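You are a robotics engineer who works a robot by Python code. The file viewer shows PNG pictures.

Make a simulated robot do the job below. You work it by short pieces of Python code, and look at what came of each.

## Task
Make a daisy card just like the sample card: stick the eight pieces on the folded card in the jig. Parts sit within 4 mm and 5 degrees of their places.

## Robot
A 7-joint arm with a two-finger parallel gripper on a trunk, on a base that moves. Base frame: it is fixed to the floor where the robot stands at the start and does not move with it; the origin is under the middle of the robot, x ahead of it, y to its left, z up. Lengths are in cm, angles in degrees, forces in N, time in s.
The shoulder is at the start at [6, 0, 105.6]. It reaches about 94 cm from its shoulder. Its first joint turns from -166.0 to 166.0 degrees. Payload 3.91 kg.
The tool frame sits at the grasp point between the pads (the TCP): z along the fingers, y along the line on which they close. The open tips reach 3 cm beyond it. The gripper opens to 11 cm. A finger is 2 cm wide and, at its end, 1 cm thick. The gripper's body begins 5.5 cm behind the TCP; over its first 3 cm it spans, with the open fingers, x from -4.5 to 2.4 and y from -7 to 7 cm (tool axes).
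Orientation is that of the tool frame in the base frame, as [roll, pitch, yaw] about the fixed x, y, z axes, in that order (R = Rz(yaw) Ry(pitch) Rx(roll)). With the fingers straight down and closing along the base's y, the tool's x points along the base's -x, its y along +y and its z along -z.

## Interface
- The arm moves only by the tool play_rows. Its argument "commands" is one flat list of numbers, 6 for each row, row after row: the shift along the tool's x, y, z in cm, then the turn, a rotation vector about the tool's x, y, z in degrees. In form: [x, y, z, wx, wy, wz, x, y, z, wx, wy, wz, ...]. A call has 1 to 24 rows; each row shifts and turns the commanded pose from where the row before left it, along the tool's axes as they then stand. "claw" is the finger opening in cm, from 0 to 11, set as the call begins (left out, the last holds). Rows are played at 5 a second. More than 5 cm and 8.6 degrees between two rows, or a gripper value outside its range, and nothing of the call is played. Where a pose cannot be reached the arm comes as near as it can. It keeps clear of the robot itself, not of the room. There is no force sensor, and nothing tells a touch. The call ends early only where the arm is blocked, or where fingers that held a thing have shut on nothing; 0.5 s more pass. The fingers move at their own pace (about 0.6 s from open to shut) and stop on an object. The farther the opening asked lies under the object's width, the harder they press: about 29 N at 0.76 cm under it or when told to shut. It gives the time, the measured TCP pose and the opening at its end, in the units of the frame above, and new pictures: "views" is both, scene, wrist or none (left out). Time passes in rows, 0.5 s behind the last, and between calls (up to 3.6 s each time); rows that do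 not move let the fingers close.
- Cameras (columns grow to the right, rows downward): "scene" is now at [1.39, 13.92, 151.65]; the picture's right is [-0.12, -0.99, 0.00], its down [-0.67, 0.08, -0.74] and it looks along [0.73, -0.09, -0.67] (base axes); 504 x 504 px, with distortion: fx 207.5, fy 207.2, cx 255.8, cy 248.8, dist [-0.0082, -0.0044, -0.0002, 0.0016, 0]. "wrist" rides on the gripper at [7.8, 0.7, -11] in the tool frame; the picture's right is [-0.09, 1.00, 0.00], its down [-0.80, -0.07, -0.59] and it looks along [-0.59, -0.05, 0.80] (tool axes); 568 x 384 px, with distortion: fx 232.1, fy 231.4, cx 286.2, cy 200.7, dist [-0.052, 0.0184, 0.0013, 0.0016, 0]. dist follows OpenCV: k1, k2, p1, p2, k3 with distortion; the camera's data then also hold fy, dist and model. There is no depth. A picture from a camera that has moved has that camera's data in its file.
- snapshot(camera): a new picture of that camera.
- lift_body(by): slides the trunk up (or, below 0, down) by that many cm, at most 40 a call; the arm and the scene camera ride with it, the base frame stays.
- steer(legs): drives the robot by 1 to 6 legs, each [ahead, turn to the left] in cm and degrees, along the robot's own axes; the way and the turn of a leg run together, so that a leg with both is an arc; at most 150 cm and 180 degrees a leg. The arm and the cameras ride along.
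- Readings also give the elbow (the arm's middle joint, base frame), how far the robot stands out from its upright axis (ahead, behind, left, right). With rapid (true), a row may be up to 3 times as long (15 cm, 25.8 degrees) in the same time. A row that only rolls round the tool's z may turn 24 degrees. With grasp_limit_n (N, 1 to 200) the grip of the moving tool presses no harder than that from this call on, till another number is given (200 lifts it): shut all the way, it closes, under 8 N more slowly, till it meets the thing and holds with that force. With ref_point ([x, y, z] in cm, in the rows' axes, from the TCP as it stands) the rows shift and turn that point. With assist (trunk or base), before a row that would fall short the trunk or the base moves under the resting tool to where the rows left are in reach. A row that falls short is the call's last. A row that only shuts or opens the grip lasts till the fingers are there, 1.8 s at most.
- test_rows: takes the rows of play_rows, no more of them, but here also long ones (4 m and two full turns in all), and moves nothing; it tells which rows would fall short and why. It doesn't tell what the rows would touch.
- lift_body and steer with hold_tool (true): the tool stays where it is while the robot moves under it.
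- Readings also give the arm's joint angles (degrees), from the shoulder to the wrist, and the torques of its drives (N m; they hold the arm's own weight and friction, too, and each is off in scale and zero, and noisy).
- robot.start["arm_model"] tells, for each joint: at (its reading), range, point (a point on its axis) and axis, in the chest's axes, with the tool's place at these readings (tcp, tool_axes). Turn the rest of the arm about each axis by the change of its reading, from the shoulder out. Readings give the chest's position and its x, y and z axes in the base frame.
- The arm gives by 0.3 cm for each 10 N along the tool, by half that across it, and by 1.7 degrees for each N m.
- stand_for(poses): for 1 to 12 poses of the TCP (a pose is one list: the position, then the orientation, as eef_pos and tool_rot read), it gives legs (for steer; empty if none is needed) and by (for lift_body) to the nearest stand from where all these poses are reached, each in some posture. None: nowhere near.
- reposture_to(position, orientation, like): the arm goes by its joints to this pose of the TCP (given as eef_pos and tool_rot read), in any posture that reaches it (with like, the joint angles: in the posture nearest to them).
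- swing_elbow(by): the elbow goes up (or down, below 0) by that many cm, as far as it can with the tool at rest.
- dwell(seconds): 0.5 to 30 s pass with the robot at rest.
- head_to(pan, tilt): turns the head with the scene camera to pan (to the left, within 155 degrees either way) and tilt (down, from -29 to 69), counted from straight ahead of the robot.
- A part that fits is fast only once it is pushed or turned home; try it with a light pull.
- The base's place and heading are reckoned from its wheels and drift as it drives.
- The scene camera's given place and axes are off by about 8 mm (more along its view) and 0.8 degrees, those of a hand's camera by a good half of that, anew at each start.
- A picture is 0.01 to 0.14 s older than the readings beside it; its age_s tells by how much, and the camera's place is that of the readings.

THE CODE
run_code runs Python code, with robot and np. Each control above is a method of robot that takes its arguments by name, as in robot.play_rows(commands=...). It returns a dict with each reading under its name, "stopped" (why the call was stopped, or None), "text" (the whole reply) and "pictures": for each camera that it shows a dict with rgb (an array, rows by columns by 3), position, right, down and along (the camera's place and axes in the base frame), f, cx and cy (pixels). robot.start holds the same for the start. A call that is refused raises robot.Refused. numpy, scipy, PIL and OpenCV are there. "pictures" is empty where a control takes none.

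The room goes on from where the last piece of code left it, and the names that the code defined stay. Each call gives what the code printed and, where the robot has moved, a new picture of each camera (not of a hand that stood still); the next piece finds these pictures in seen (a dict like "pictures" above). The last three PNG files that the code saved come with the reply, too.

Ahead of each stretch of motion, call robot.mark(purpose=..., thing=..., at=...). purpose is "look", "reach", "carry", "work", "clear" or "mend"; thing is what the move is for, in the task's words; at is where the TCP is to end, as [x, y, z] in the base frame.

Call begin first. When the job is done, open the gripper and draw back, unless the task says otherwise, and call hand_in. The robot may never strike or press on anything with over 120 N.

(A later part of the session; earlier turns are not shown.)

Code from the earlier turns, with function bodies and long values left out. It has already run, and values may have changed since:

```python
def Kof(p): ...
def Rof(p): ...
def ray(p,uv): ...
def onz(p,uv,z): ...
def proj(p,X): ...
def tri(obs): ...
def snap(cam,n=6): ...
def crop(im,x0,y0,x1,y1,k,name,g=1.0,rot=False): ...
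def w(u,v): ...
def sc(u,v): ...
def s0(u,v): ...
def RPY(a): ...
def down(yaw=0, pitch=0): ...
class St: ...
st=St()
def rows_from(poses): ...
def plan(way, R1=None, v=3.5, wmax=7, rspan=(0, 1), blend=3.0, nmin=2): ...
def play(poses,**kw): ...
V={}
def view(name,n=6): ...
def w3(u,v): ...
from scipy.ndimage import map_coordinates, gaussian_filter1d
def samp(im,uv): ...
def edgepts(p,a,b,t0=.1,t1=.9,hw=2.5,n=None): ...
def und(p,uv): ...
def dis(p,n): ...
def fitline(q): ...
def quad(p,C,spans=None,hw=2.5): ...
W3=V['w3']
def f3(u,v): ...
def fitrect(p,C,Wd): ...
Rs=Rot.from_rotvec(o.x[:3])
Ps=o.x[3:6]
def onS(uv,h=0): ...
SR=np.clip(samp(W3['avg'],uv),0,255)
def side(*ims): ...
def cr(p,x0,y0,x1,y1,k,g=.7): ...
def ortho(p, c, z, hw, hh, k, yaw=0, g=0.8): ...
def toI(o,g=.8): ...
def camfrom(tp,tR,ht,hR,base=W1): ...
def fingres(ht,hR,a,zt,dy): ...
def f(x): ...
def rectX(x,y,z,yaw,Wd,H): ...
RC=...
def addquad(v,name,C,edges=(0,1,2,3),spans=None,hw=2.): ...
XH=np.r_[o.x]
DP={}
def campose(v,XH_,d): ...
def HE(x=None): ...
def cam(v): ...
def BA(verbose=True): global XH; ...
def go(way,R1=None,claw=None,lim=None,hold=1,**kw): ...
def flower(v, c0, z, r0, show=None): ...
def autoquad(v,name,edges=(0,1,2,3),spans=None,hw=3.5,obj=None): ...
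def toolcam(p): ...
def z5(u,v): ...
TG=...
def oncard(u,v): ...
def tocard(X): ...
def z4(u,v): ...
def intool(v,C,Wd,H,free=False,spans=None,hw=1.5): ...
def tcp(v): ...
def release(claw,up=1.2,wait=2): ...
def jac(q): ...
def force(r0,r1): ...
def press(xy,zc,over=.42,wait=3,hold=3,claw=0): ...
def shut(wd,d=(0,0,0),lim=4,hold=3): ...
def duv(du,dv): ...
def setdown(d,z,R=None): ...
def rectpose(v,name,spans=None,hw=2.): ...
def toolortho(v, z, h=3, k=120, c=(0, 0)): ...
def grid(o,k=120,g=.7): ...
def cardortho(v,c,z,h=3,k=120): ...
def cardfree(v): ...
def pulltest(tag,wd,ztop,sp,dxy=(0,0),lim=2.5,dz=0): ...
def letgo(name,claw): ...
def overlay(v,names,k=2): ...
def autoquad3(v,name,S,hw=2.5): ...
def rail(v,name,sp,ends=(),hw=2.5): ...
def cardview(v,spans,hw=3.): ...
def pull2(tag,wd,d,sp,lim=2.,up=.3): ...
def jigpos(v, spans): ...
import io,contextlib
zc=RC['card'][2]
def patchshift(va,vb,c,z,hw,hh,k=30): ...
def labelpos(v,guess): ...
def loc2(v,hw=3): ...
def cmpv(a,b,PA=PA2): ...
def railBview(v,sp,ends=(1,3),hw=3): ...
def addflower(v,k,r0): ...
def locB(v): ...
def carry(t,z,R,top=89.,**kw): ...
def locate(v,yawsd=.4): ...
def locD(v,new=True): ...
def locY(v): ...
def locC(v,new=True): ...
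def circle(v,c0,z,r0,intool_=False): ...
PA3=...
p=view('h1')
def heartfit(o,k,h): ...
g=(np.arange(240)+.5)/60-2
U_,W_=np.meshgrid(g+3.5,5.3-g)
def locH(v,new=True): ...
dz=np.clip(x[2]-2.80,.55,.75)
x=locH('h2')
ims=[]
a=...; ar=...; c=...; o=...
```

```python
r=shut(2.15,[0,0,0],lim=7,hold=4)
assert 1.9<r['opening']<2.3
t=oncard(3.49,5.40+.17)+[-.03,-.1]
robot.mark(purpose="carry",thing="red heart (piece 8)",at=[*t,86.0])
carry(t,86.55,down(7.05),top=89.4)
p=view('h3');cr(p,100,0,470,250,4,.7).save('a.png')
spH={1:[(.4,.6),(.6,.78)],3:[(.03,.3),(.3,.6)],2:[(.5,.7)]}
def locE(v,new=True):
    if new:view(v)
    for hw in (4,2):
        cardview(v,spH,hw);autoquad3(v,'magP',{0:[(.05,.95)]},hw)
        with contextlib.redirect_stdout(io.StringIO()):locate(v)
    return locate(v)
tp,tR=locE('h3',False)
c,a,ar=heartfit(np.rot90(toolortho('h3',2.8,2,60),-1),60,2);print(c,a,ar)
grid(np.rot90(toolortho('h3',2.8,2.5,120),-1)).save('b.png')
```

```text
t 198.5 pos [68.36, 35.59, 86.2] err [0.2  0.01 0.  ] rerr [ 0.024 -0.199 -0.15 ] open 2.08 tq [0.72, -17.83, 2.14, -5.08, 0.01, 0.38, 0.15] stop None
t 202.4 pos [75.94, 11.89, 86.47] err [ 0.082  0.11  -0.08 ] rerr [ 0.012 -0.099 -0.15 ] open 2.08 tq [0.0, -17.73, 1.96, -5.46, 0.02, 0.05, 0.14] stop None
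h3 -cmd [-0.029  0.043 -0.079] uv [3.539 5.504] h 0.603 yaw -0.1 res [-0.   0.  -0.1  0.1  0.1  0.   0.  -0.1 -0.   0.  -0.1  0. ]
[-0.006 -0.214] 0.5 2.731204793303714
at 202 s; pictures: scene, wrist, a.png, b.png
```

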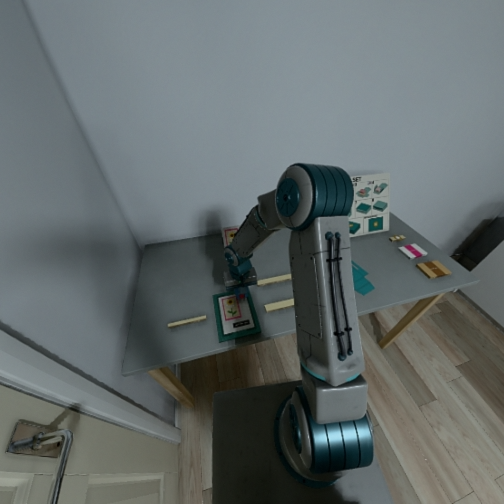

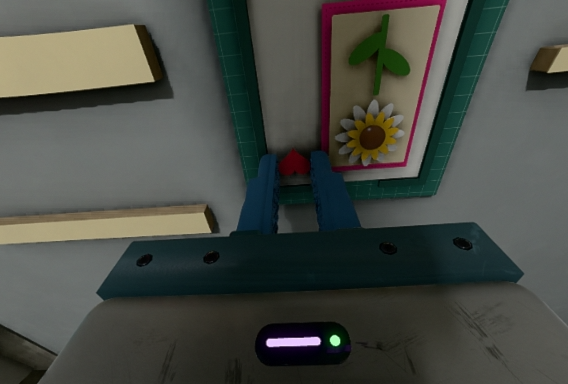

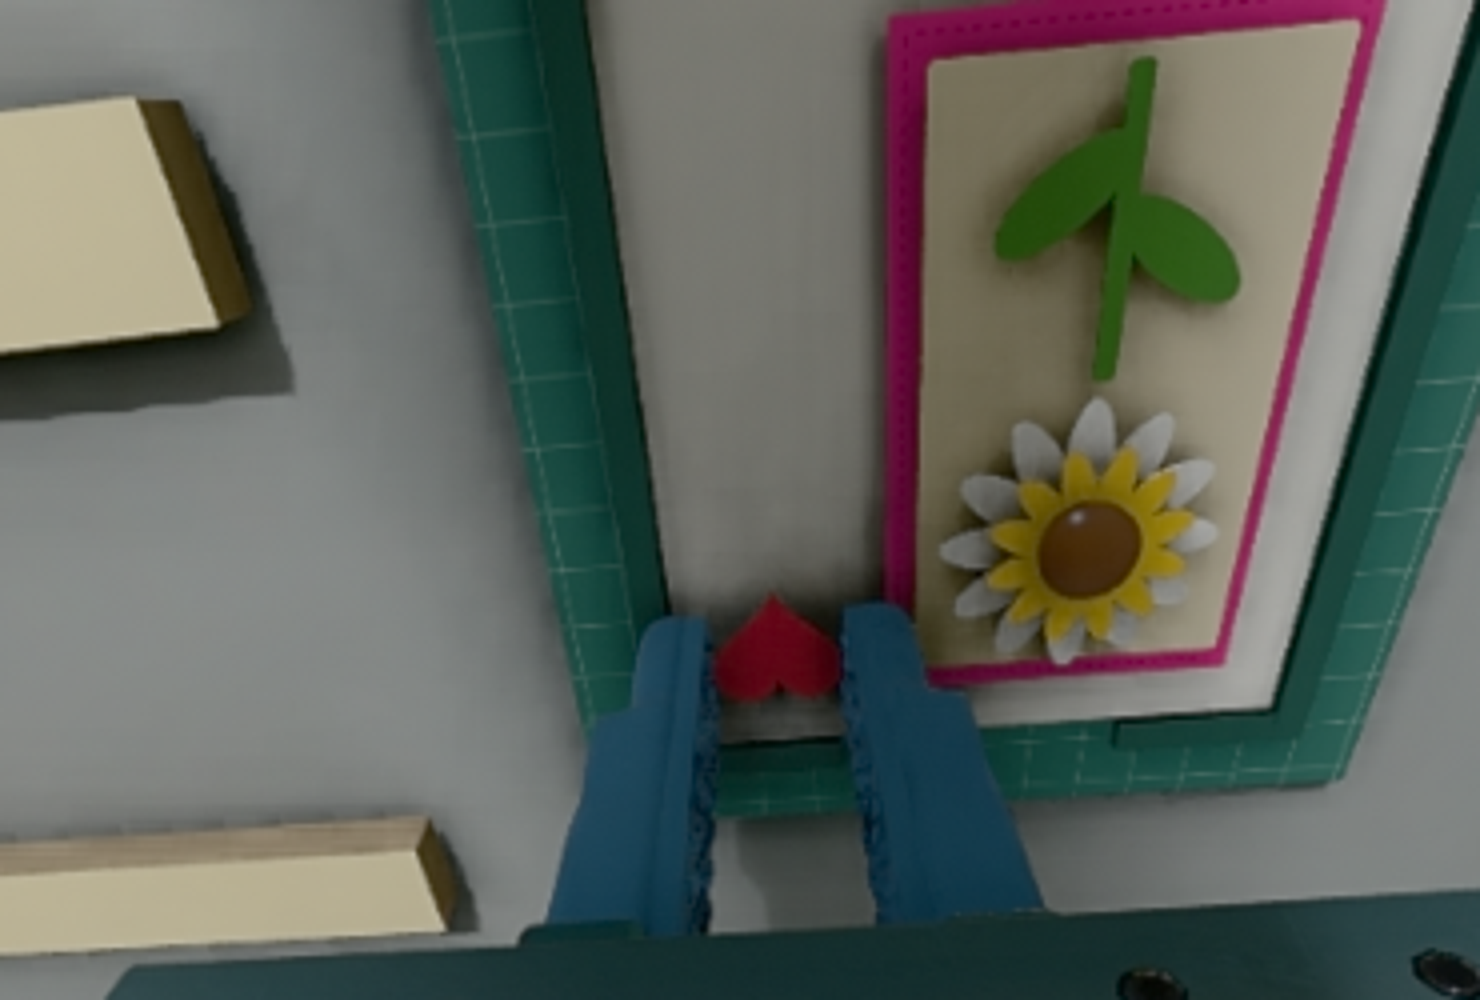

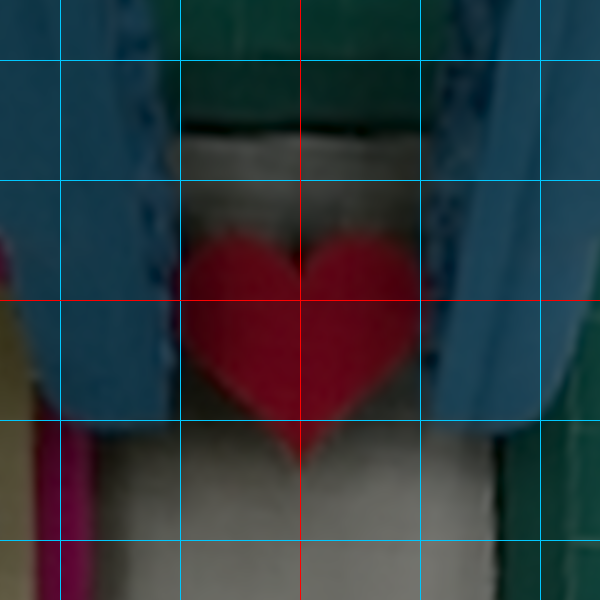

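```python
o_=[.21,0,2.8];TG['heartC']=np.array([3.5,5.4])
d=TG['heartC']+[.02,0]-tocard(tp+tR.apply(o_));print(d)
setdown(duv(*d),st.p[2]-(tp[2]-3-zc-.29))
tp,tR=locE('h4');u=tocard(tp+tR.apply(o_));h=tp[2]-3-zc;print(u,h)
if np.linalg.norm(u-TG['heartC'])<.13 and h<.4:
    robot.mark(purpose="clear",thing="red heart (piece 8)",at=list(st.p+[0,0,.9]))
    release(2.45,up=.9)
    tp,tR=locE('h5');o=cardortho('h5',TG['heartC'],zc+.26,2,60);print(heartfit(o,60,2));grid(cardortho('h5',TG['heartC'],zc+.26)).save('b.png')
```

```text
[-0.022  0.1  ]
t 203.4 pos [75.91, 11.95, 86.19] err [-0.045  0.136 -0.047] rerr [ 0.012 -0.099 -0.05 ] open 2.08 tq [0.76, -17.44, 2.36, -6.02, 0.07, 0.06, 0.06] stop None
h4 -cmd [-0.089  0.023 -0.036] uv [3.53  5.542] h 0.333 yaw -0.05 res [-0.   0.  -0.   0.   0.1  0.1 -0.  -0.1 -0.   0.1]
[3.532 5.336] 0.33261764719868836
t 205.2 pos [76.2, 11.93, 87.02] err [ 0.245  0.116 -0.117] rerr [ 0.012 -0.099 -0.05 ] open 2.45 tq [0.61, -17.31, 2.5, -6.17, 0.17, 0.18, 0.1] stop None
h5 -cmd [ 0.043 -0.052 -0.155] uv [3.621 5.664] h 1.113 yaw 0.19 res [ 0.  -0.  -0.  -0.   0.  -0.   0.  -0.   0.   0.1]
(array([ 0.106, -0.02 ]), np.float64(0.75), np.float64(2.6142700908373517))
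at 205 s; pictures: scene, wrist, b.png
```

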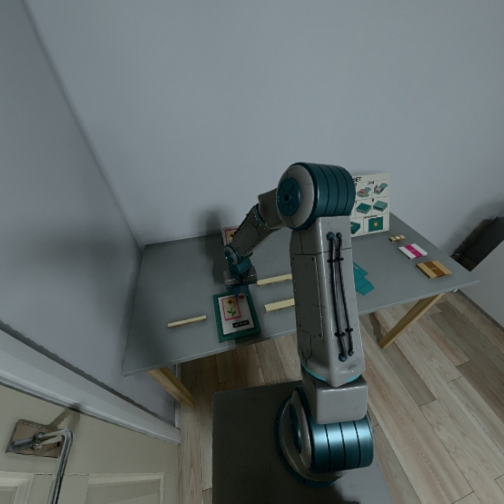

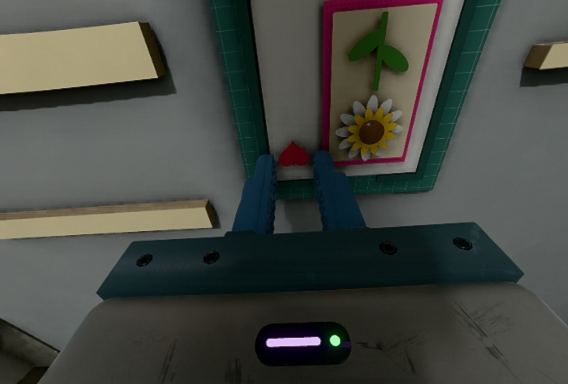

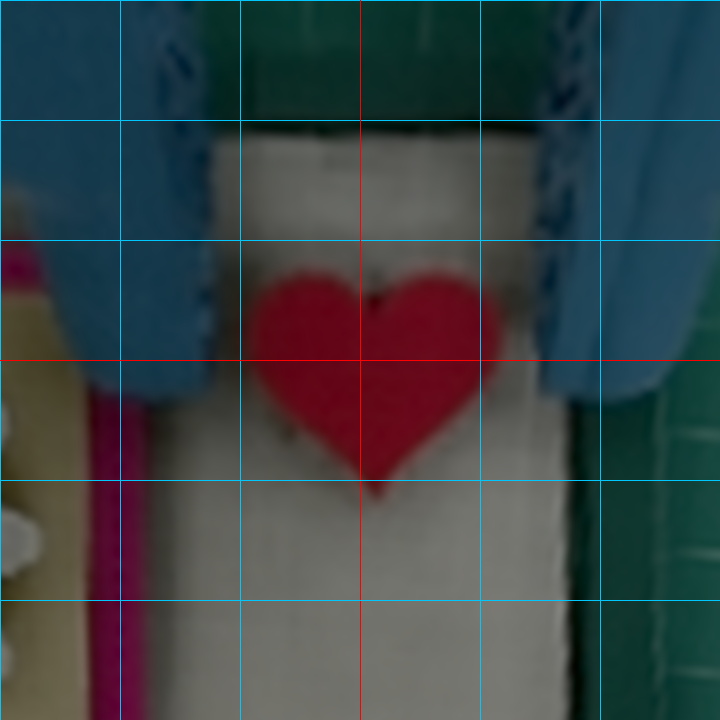

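```python
xy=st.p[:2]+duv(*(np.array([3.61,5.3])-tocard(tp)))[:2]
robot.mark(purpose="work",thing="press the heart home and check it with a light pull",at=[*xy,86.17])
r0=st.r
P=[(st.p.copy(),down(7.05+a)) for a in (10,28,49,70,84,89.85)]+[(np.r_[xy,z],down(96.9)) for z in (86.95,86.6,86.27,85.65,84.97)]
play(P+[P[-1]]*12,claw=0,grasp_limit_n=30)
p=view('h6');cr(p,100,0,568,250,3,.7).save('a.png')
spG={0:[(.1,.9)],1:[(.05,.5),(.5,.95)],2:[(.3,.7)],3:[(.4,.95)]}
def locG(v,new=True):
    if new:view(v)
    for hw in (5,2):
        cardview(v,spG,hw)
        with contextlib.redirect_stdout(io.StringIO()):locate(v)
    return locate(v)
tp,tR=locG('h6',False);zt=86.17
xy0=st.p[:2].copy();xy=xy0+duv(*(np.array([3.61,5.18])-tocard(tp)))[:2]*.7
play([(np.r_[xy0,z],st.R) for z in (zt-.6,zt,zt+.55)])
play([(np.r_[xy,z],st.R) for z in (zt+.65,zt+.65,zt+.45,86.3,86.13,86.1,86.1)],claw=2.75)
tp,tR=locG('h7');print(heartfit(cardortho('h7',TG['heartC'],zc+.26,2,60),60,2))
cr(V['h7'],100,0,568,250,3,.7).save('a.png');grid(cardortho('h7',TG['heartC'],zc+.26)).save('b.png')
```

```text
t 209.9 pos [75.71, 11.71, 86.09] err [ 0.118 -0.071  1.12 ] rerr [ 0.071 -0.596 -0.2  ] open 0.0 tq [-1.07, -5.98, 0.79, 0.34, 0.32, -0.43, 0.12] stop None
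h6 -cmd [-0.059 -0.195  1.147] uv [3.74  5.182] h 0.249 yaw -0.11 res [ 0.1  0.  -0.  -0.  -0.  -0.1 -0.3  1.5 -0.2 -0.1]
t 210.9 pos [75.69, 11.87, 86.83] err [0.098 0.089 0.11 ] rerr [ 0.024 -0.199 -0.3  ] open 0.0 tq [0.51, -16.35, 4.83, -5.74, 0.15, 0.16, 0.08] stop None
t 212.4 pos [75.5, 11.78, 86.08] err [-0.079 -0.091 -0.02 ] rerr [ 0.012 -0.099 -0.3  ] open 2.82 tq [-0.03, -17.0, 4.41, -5.15, -0.04, -0.03, 0.15] stop None
h7 -cmd [ 0.098 -0.175  0.178] uv [3.647 5.339] h 0.41 yaw -0.11 res [ 0.1 -0.1  0.1 -0.  -0.  -0.2 -1.   0.9 -1.   0.3]
(array([0.132, 0.131]), np.float64(1.0), np.float64(2.8091273963982943))
at 212 s; pictures: scene, wrist, a.png, b.png
```

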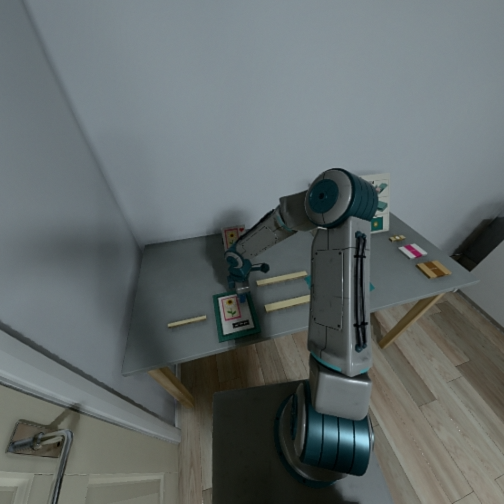

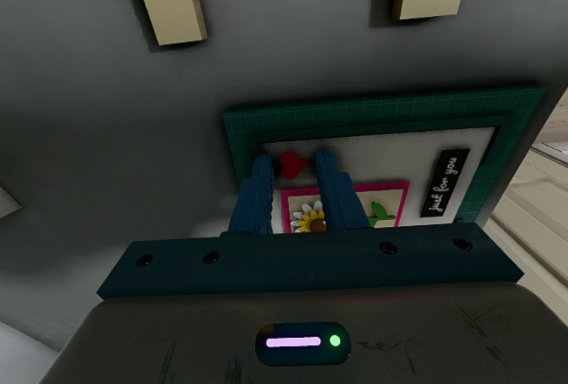

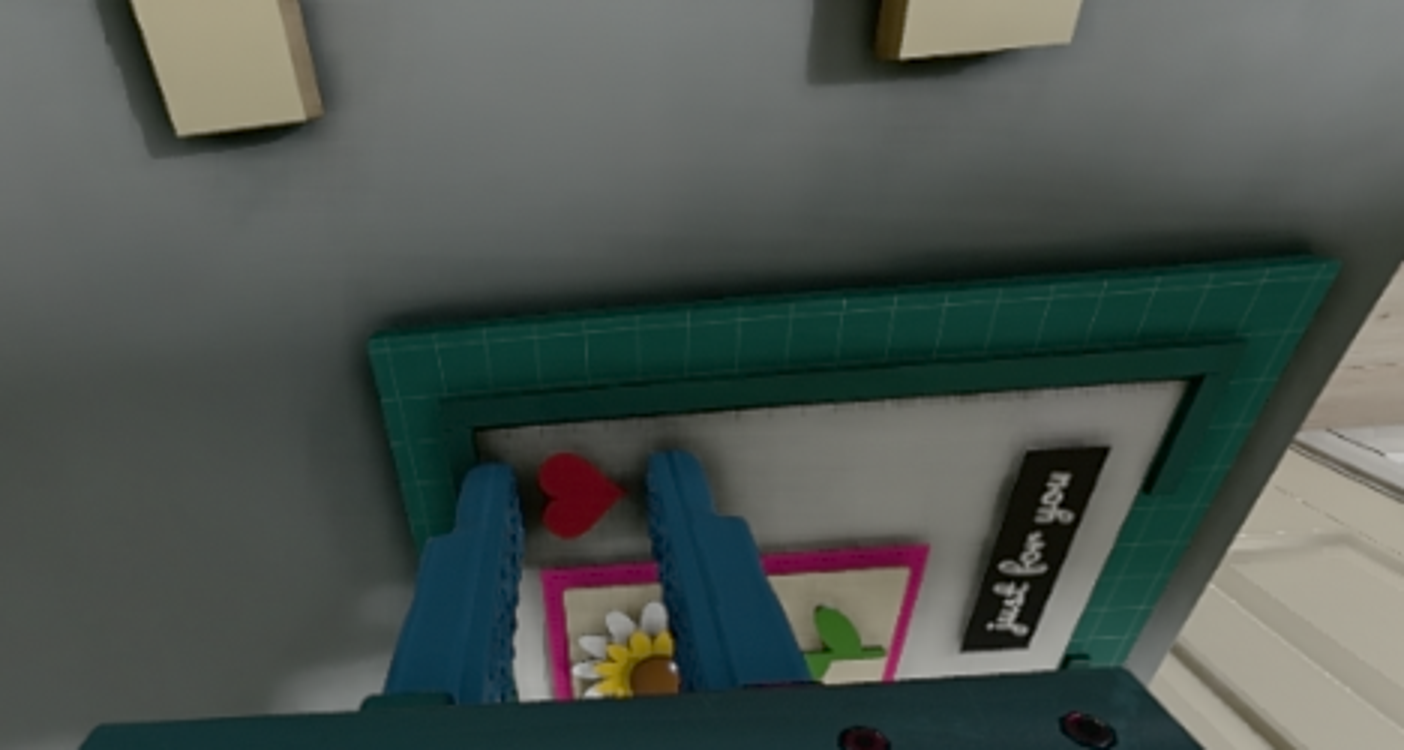

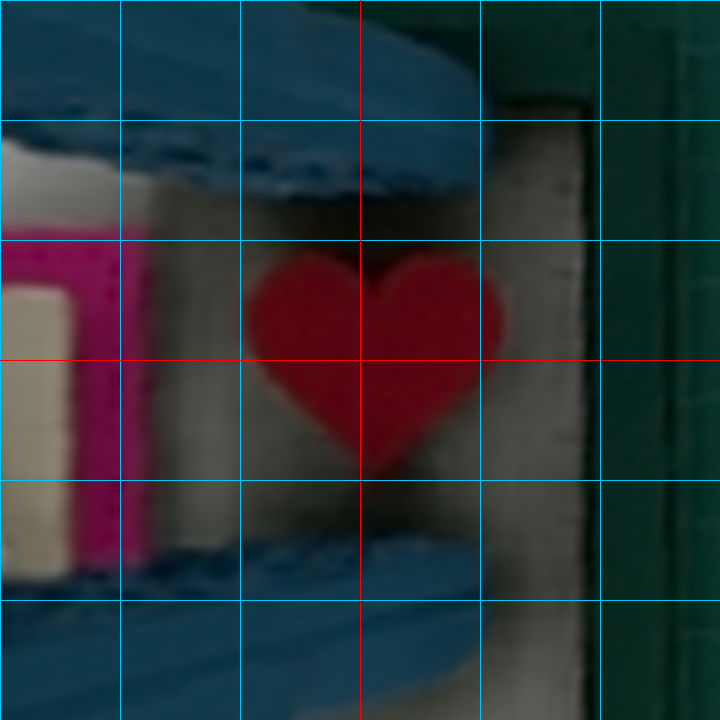

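```python
def locG(v,new=True):
    if new:view(v)
    DP[v]=np.zeros(6)
    for hw in (3.5,2):
        cardview(v,{0:[(.05,.6)],1:[(.05,.5),(.5,.95)]},hw);autoquad3(v,'magP',{1:[(.05,.35),(.75,.95)],2:[(.05,.5)]},min(hw,2.5))
        with contextlib.redirect_stdout(io.StringIO()):locate(v)
    return locate(v)
tp,tR=locG('h7',False);c,a,ar=heartfit(cardortho('h7',TG['heartC'],zc+.26,2,60),60,2);print(c+TG['heartC'],a,ar)
side(grid(cardortho('h7',TG['heartC'],zc+.26)),grid(toolortho('h7',tp[2]-zc-.26),g=.5)).save('b.png')
```

```text
h7 -cmd [-0.047 -0.127  0.035] uv [3.582 5.201] h 0.266 yaw -0.15 res [ 0.2  0.  -0.1 -0.2 -0.2 -0.2  0.3  0.4  0.2  0.1 -0.4  1.8]
[3.644 5.39 ] 1.0 2.7309180964681063
at 212 s; pictures: b.png
```

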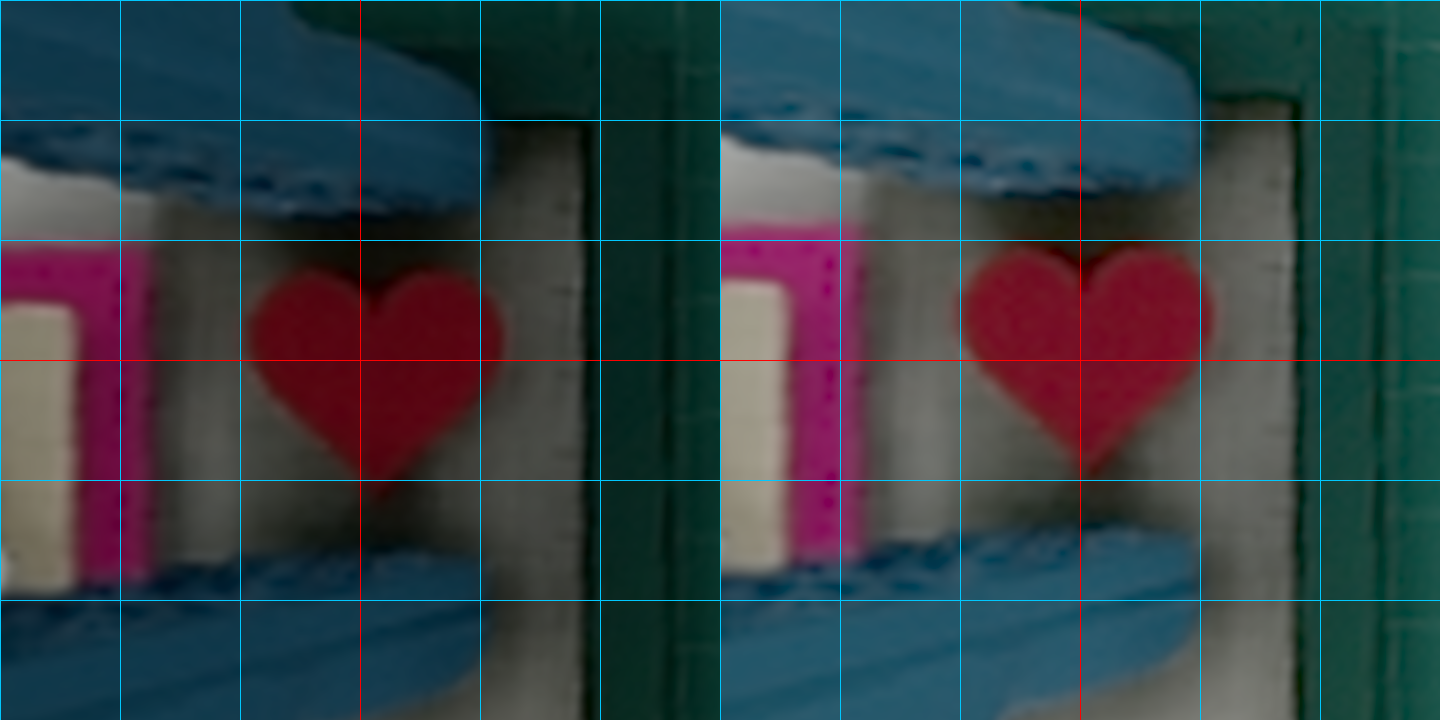

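```python
t6,_=locG('h6',False);h6=t6[2]-3-zc;tp,tR=tcp('h7');h=tp[2]-3-zc
q=st.p+[0,0,np.clip((h6-.15)-h,-.16,0)];print(q-st.p)
play([(q,st.R)]*2)
locG('h8')
play([(q,st.R)]*6,claw=1.2,grasp_limit_n=1)
tp,tR=locG('h9')
PA4={'jigL':((6.4,8.4),zc-.2,1.2,1.2),'jigR':((6.4,-8.4),zc-.2,1.2,1.2),'mat':((.9,-2.2),zc+.35,1.2,1.),'label':((2.2,-5.3),zc+.26,2.2,1.2),'heart':((3.62,5.3),zc+.26,1.3,.75)}
cmpv('h8','h9',PA4);cr(V['h9'],200,60,568,250,4,.6).save('a.png')
if 1.7<st.r['opening']<2.2:
    play([(q+[0,0,z],st.R) for z in (.06,.12,.18,.24,.24)])
    locG('h10');cmpv('h9','h10',PA4);cr(V['h10'],200,60,568,250,4,.6).save('b.png')
```

```text
h6 -cmd [ 0.099 -0.237  1.317] uv [3.8   5.334] h 0.419 yaw -0.09 res [ 0.1  0.  -0.1 -0.1 -0.2 -0.3  0.4 -0.1  0.3  0.4  1.  -0.6]
[0. 0. 0.]
t 212.9 pos [75.5, 11.78, 86.08] err [-0.079 -0.091 -0.02 ] rerr [ 0.012 -0.099 -0.3  ] open 2.82 tq [0.35, -16.5, 4.45, -5.88, -0.01, -0.03, 0.12] stop None
h8 -cmd [-0.046 -0.126  0.034] uv [3.582 5.201] h 0.265 yaw -0.16 res [ 0.2  0.  -0.1 -0.2 -0.2 -0.2  0.3  0.4  0.2  0.1 -0.4  1.8]
t 214.9 pos [75.52, 12.03, 85.97] err [-0.059  0.159 -0.13 ] rerr [ 0.012 -0.099 -0.3  ] open 1.91 tq [0.47, -16.95, 4.29, -5.25, 0.05, 0.08, 0.07] stop None
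h9 -cmd [-0.091 -0.104 -0.03 ] uv [3.555 5.159] h 0.202 yaw -0.09 res [-0.3  0.4 -0.  -0.1 -0.1 -0.3  0.1  0.3  0.1  0.1 -0.   0.1]
h8 h9 jigL [-0.012  0.018] jigR [ 0.012 -0.018] mat [-0.014  0.022] label [-0.011  0.01 ] heart [-0.001  0.049] tcp vs jig [-0.026 -0.014]
t 216.0 pos [75.56, 11.87, 86.21] err [-0.019 -0.001 -0.13 ] rerr [ 0.012 -0.099 -0.2  ] open 1.91 tq [0.45, -16.85, 4.5, -5.49, 0.03, 0.06, 0.14] stop None
h10 -cmd [-0.091 -0.126 -0.181] uv [3.576 5.156] h 0.29 yaw -0.03 res [-0.3  0.4  0.  -0.1 -0.2 -0.1  0.1  0.4 -0.   0.   0.1  0. ]
h9 h10 jigL [-0.011 -0.067] jigR [0.011 0.067] mat [-0.058 -0.031] label [-0.059 -0.056] heart [-0.08  -0.016] tcp vs jig [-0.042 -0.021]
at 216 s; pictures: scene, wrist, a.png, b.png
```

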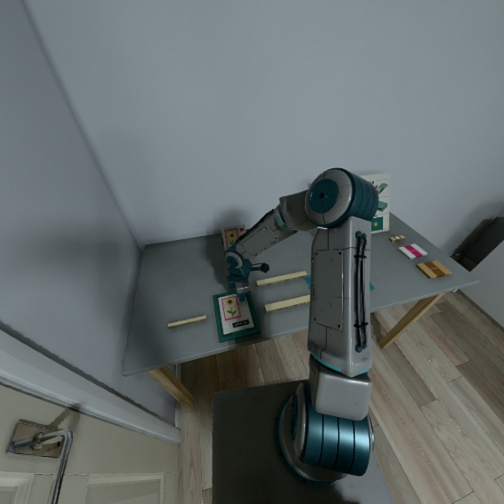

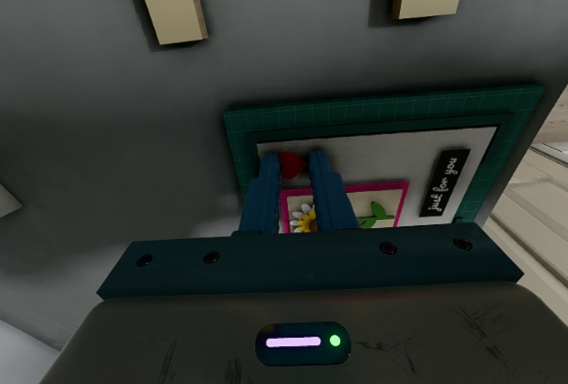

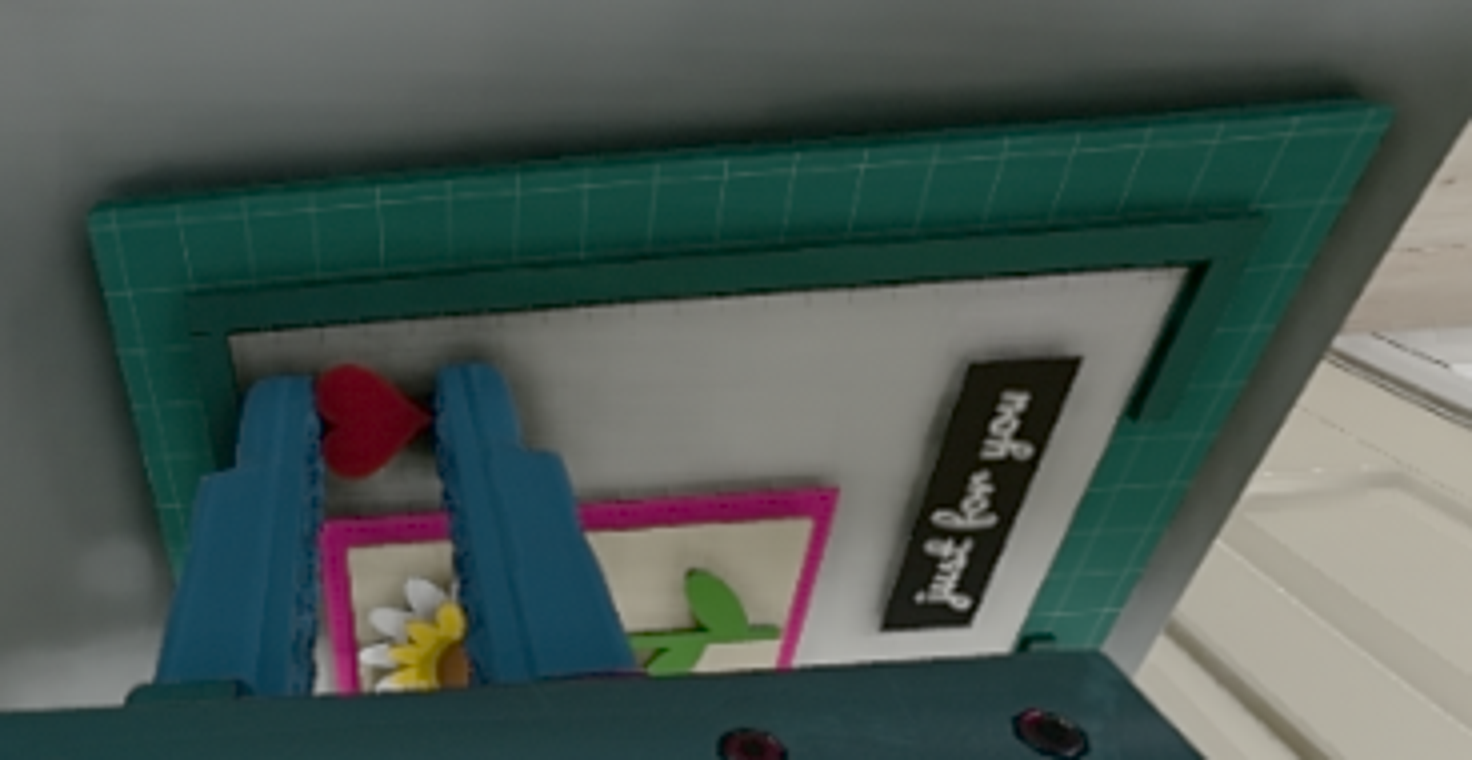

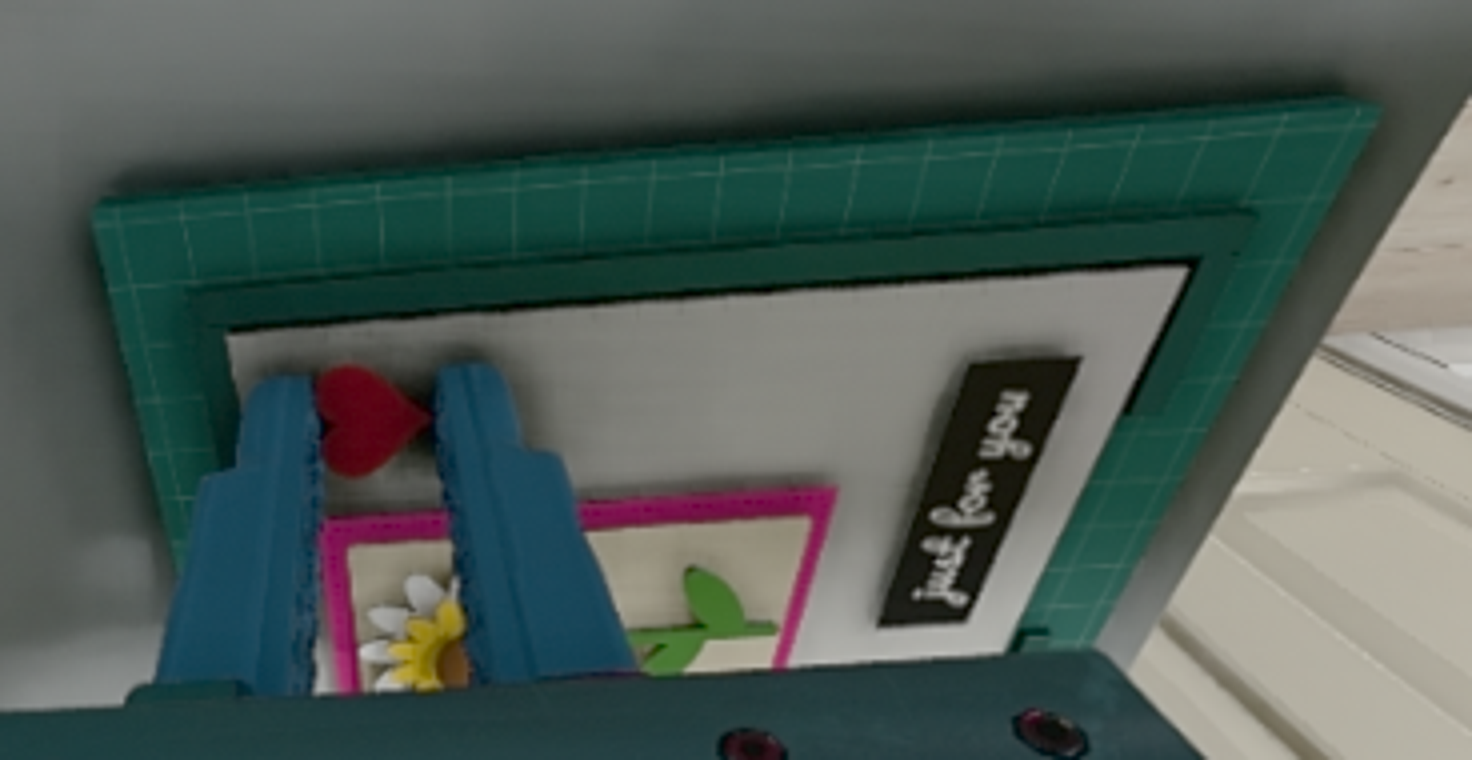

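```python
robot.mark(purpose="clear",thing="the finished daisy card",at=[70.2,14,95])
play([(st.p+[0,0,z],st.R) for z in (-.08,-.15,-.22,-.22)])
locG('h11');cmpv('h9','h11',PA4)
play([(st.p.copy(),st.R)]*3+[(st.p+[0,0,z],st.R) for z in (.4,1.2,2.2)],claw=2.7)
go([[*st.p[:2],91],[70.2,14,95]],down(96.9),claw=11,lim=200,v=3,blend=2,hold=2)
p=view('f1',10)
for hw in (4,2):
    cardview('f1',{0:[(.3,.7)],1:[(.05,.5),(.5,.95)],2:[(.3,.7)],3:[(.05,.5),(.5,.95)]},hw);tp,tR=locate('f1')
cardfree('f1')
c=cam('f1')
def rectuv(name,guess,z,Wd,H,hw=1.5):
    C=quad(p,proj(c,rectX(*oncard(*guess),z,RC['card'][3],Wd,H)),hw=hw);q=tocard(onz(c,C,z));d=q[1]-q[0]+q[2]-q[3];e=q[2]-q[1]+q[3]-q[0]
    print(name,q.mean(0),'off',q.mean(0)-TG[name],'size',(d[0]/2).round(2),(e[1]/2).round(2),'angle',np.degrees(np.arctan2(d[1],d[0])).round(2),np.degrees(np.arctan2(-e[0],e[1])).round(2))
rectuv('mag',(-1.2,1.77),zc+.26,5.8,9.2);rectuv('cream',(-1.24,1.74),zc+.5,5,8.2,1.1);rectuv('label',(1.07,-5.3),zc+.26,5.8,1.8,2)
print('heart',heartfit(cardortho('f1',TG['heartC'],zc+.26,2,60),60,2))
cb,rb=circle('f1',oncard(-1.15,3.65),zc+1.25,.74);print('dome',tocard(cb)-TG['brown'],rb)
side(toI(SR[::1,::1],.7).resize((720,960)),toI(ortho(c,oncard(0,0),zc+.3,6,8,60,RC['card'][3]),.7)).save('a.png')
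g=(np.arange(800)+.5)/80-5;U_,W_=np.meshgrid(g[160:640]-1.21,1.79-g)
o=samp(W3['avg'],proj(W3,Rs.apply(np.c_[U_.ravel(),W_.ravel(),np.full(U_.size,.75)])+Ps).reshape(800,480,2))
side(grid(o,80),grid(ortho(c,oncard(-1.21,1.79),zc+.75,3,5,80,RC['card'][3]),80),grid(ortho(c,oncard(-1.21,1.79),zc+1.1,3,5,80,RC['card'][3]),80)).save('b.png')
```

```text
t 216.9 pos [75.61, 11.94, 86.09] err [ 0.031  0.069 -0.03 ] rerr [-0.076 -0.21  -0.4  ] open 1.91 tq [0.05, -16.91, 4.19, -5.52, -0.05, 0.08, 0.18] stop None
h11 -cmd [-0.091 -0.107 -0.022] uv [3.558 5.159] h 0.229 yaw -0.04 res [-0.2  0.3 -0.  -0.1 -0.1 -0.2  0.2  0.4  0.1  0.1  0.   0.2]
h9 h11 jigL [-0.011 -0.004] jigR [0.011 0.004] mat [ 0.046 -0.003] label [ 0.043 -0.009] heart [ 0.038 -0.003] tcp vs jig [ 0.041 -0.003]
t 218.8 pos [75.49, 11.97, 88.06] err [-0.089  0.099 -0.26 ] rerr [-0.076 -0.21  -0.4  ] open 2.72 tq [0.79, -17.01, 4.75, -5.43, 0.08, 0.18, 0.06] stop None
t 220.4 pos [70.27, 14.17, 94.88] err [ 0.07  0.17 -0.12] rerr [ 0.111 -0.087  0.1  ] open 11.01 tq [0.29, -12.64, 4.05, -6.42, 0.14, 0.17, 0.1] stop None
f1 -cmd [-0.079 -0.033 -0.082] uv [0.729 0.094] h 9.05 yaw 0.27 res [ 0.   0.  -0.1  0.  -0.  -0.1  0.   0.1 -0.1 -0.2 -0.1  0. ]
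f1 -cmd [-0.079 -0.033 -0.082] uv [0.729 0.094] h 9.049 yaw 0.26 res [ 0.   0.1 -0.  -0.  -0.  -0.1  0.   0.1 -0.1 -0.2 -0.1  0.1]
f1 free: tip above card 9.029 uv [0.785 0.038] tilt/yaw [ 0.301 -0.174  0.069] res [ 0.  -0.  -0.   0.   0.  -0.  -0.1  0.1  0.1 -0.1 -0.   0.1] read z 94.92
mag [-1.179  1.765] off [ 0.031 -0.025] size 5.8 9.15 angle -0.11 -0.21
cream [-1.299  1.734] off [-0.089 -0.056] size 5.14 8.21 angle 0.06 1.12
label [ 1.091 -5.284] off [-0.109 -0.084] size 5.78 1.8 angle 0.16 1.0
heart (array([ 0.14 , -0.037]), np.float64(1.0), np.float64(2.445468193269546))
dome [ 0.088 -0.015] 0.7583771138115993
at 220 s; pictures: scene, wrist, a.png, b.png
```

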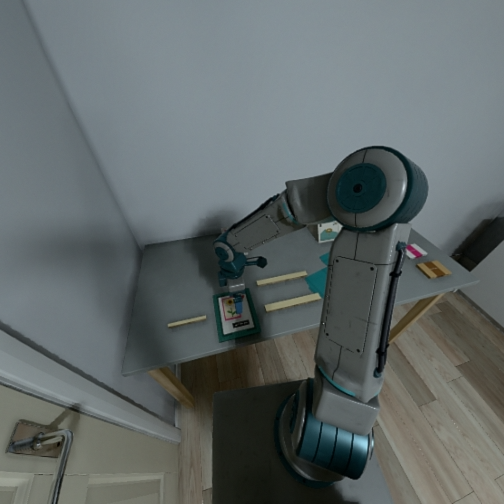

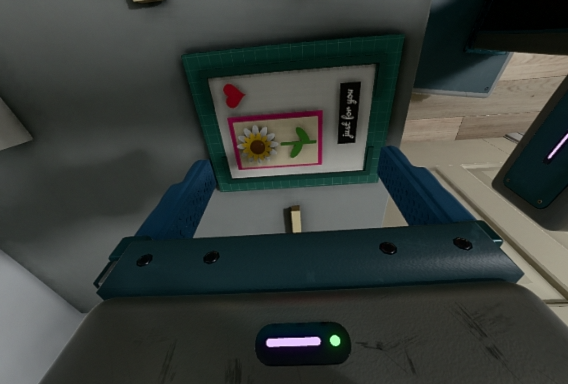

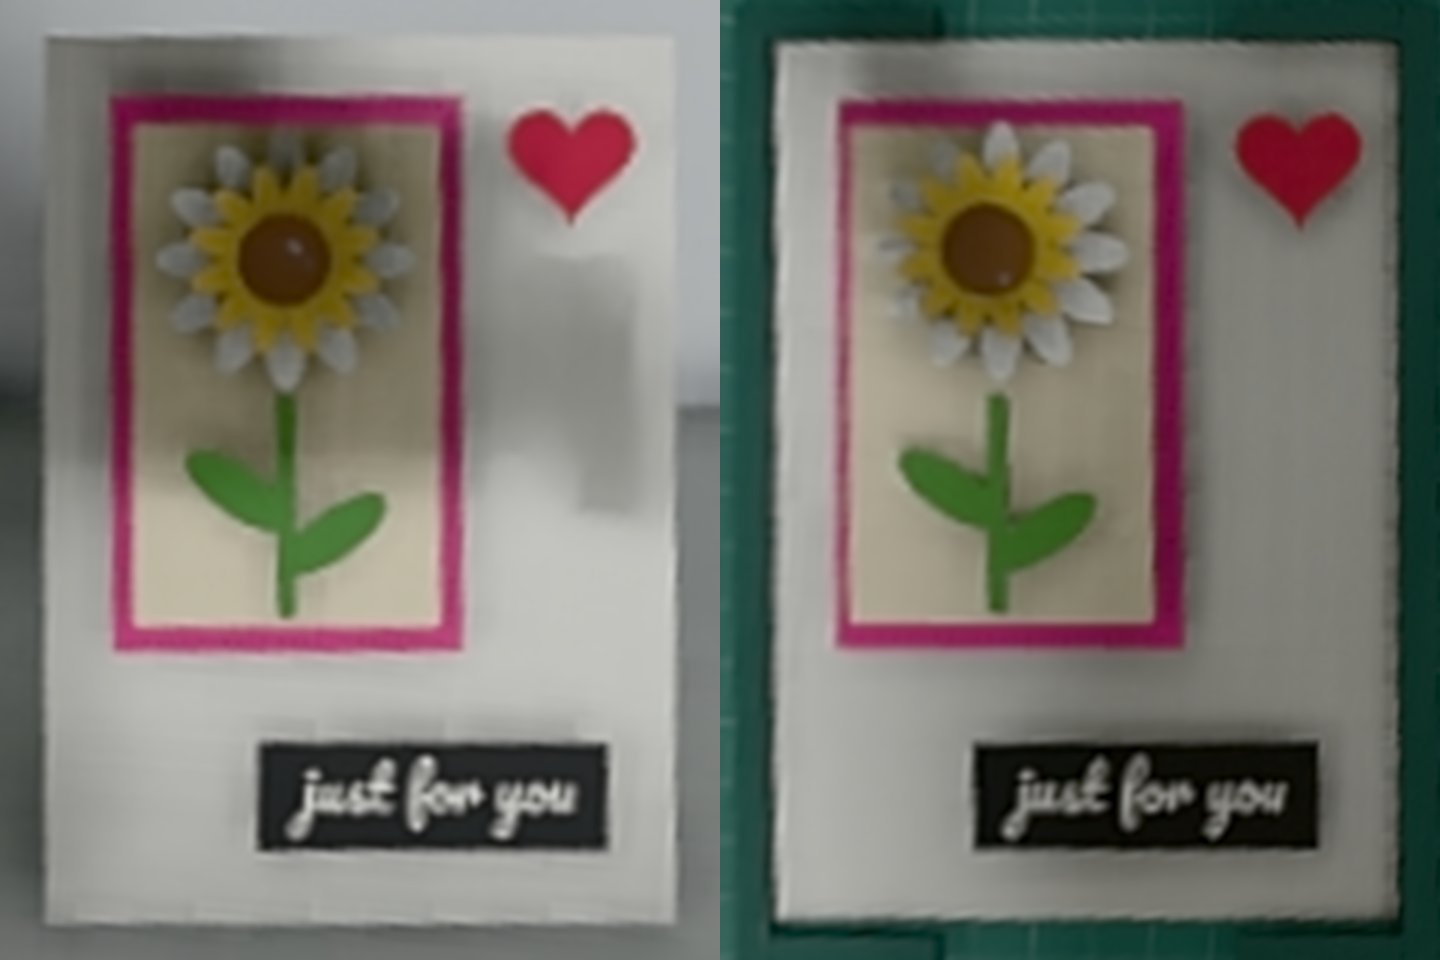

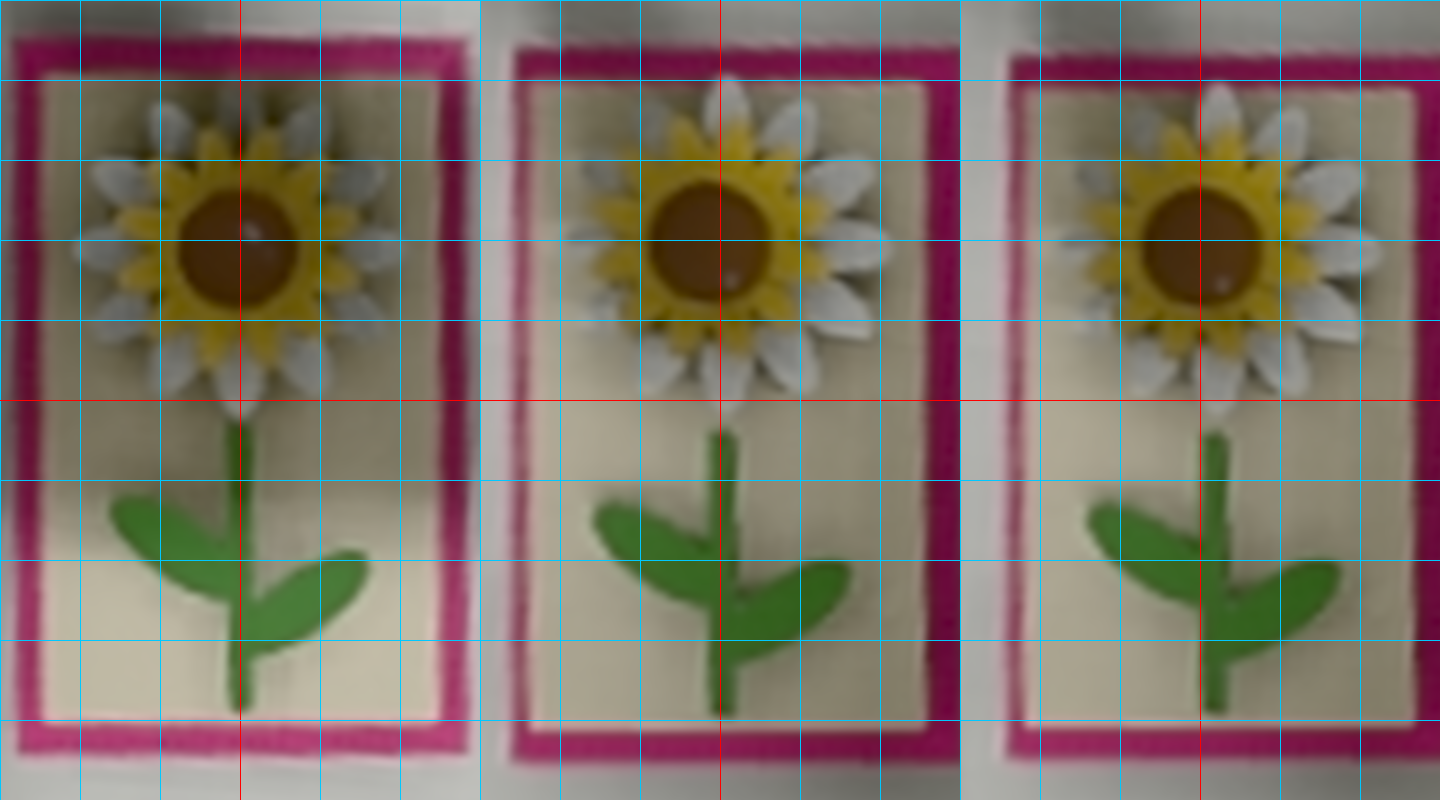

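Request:
hand_in()

```text
Handed in.
```

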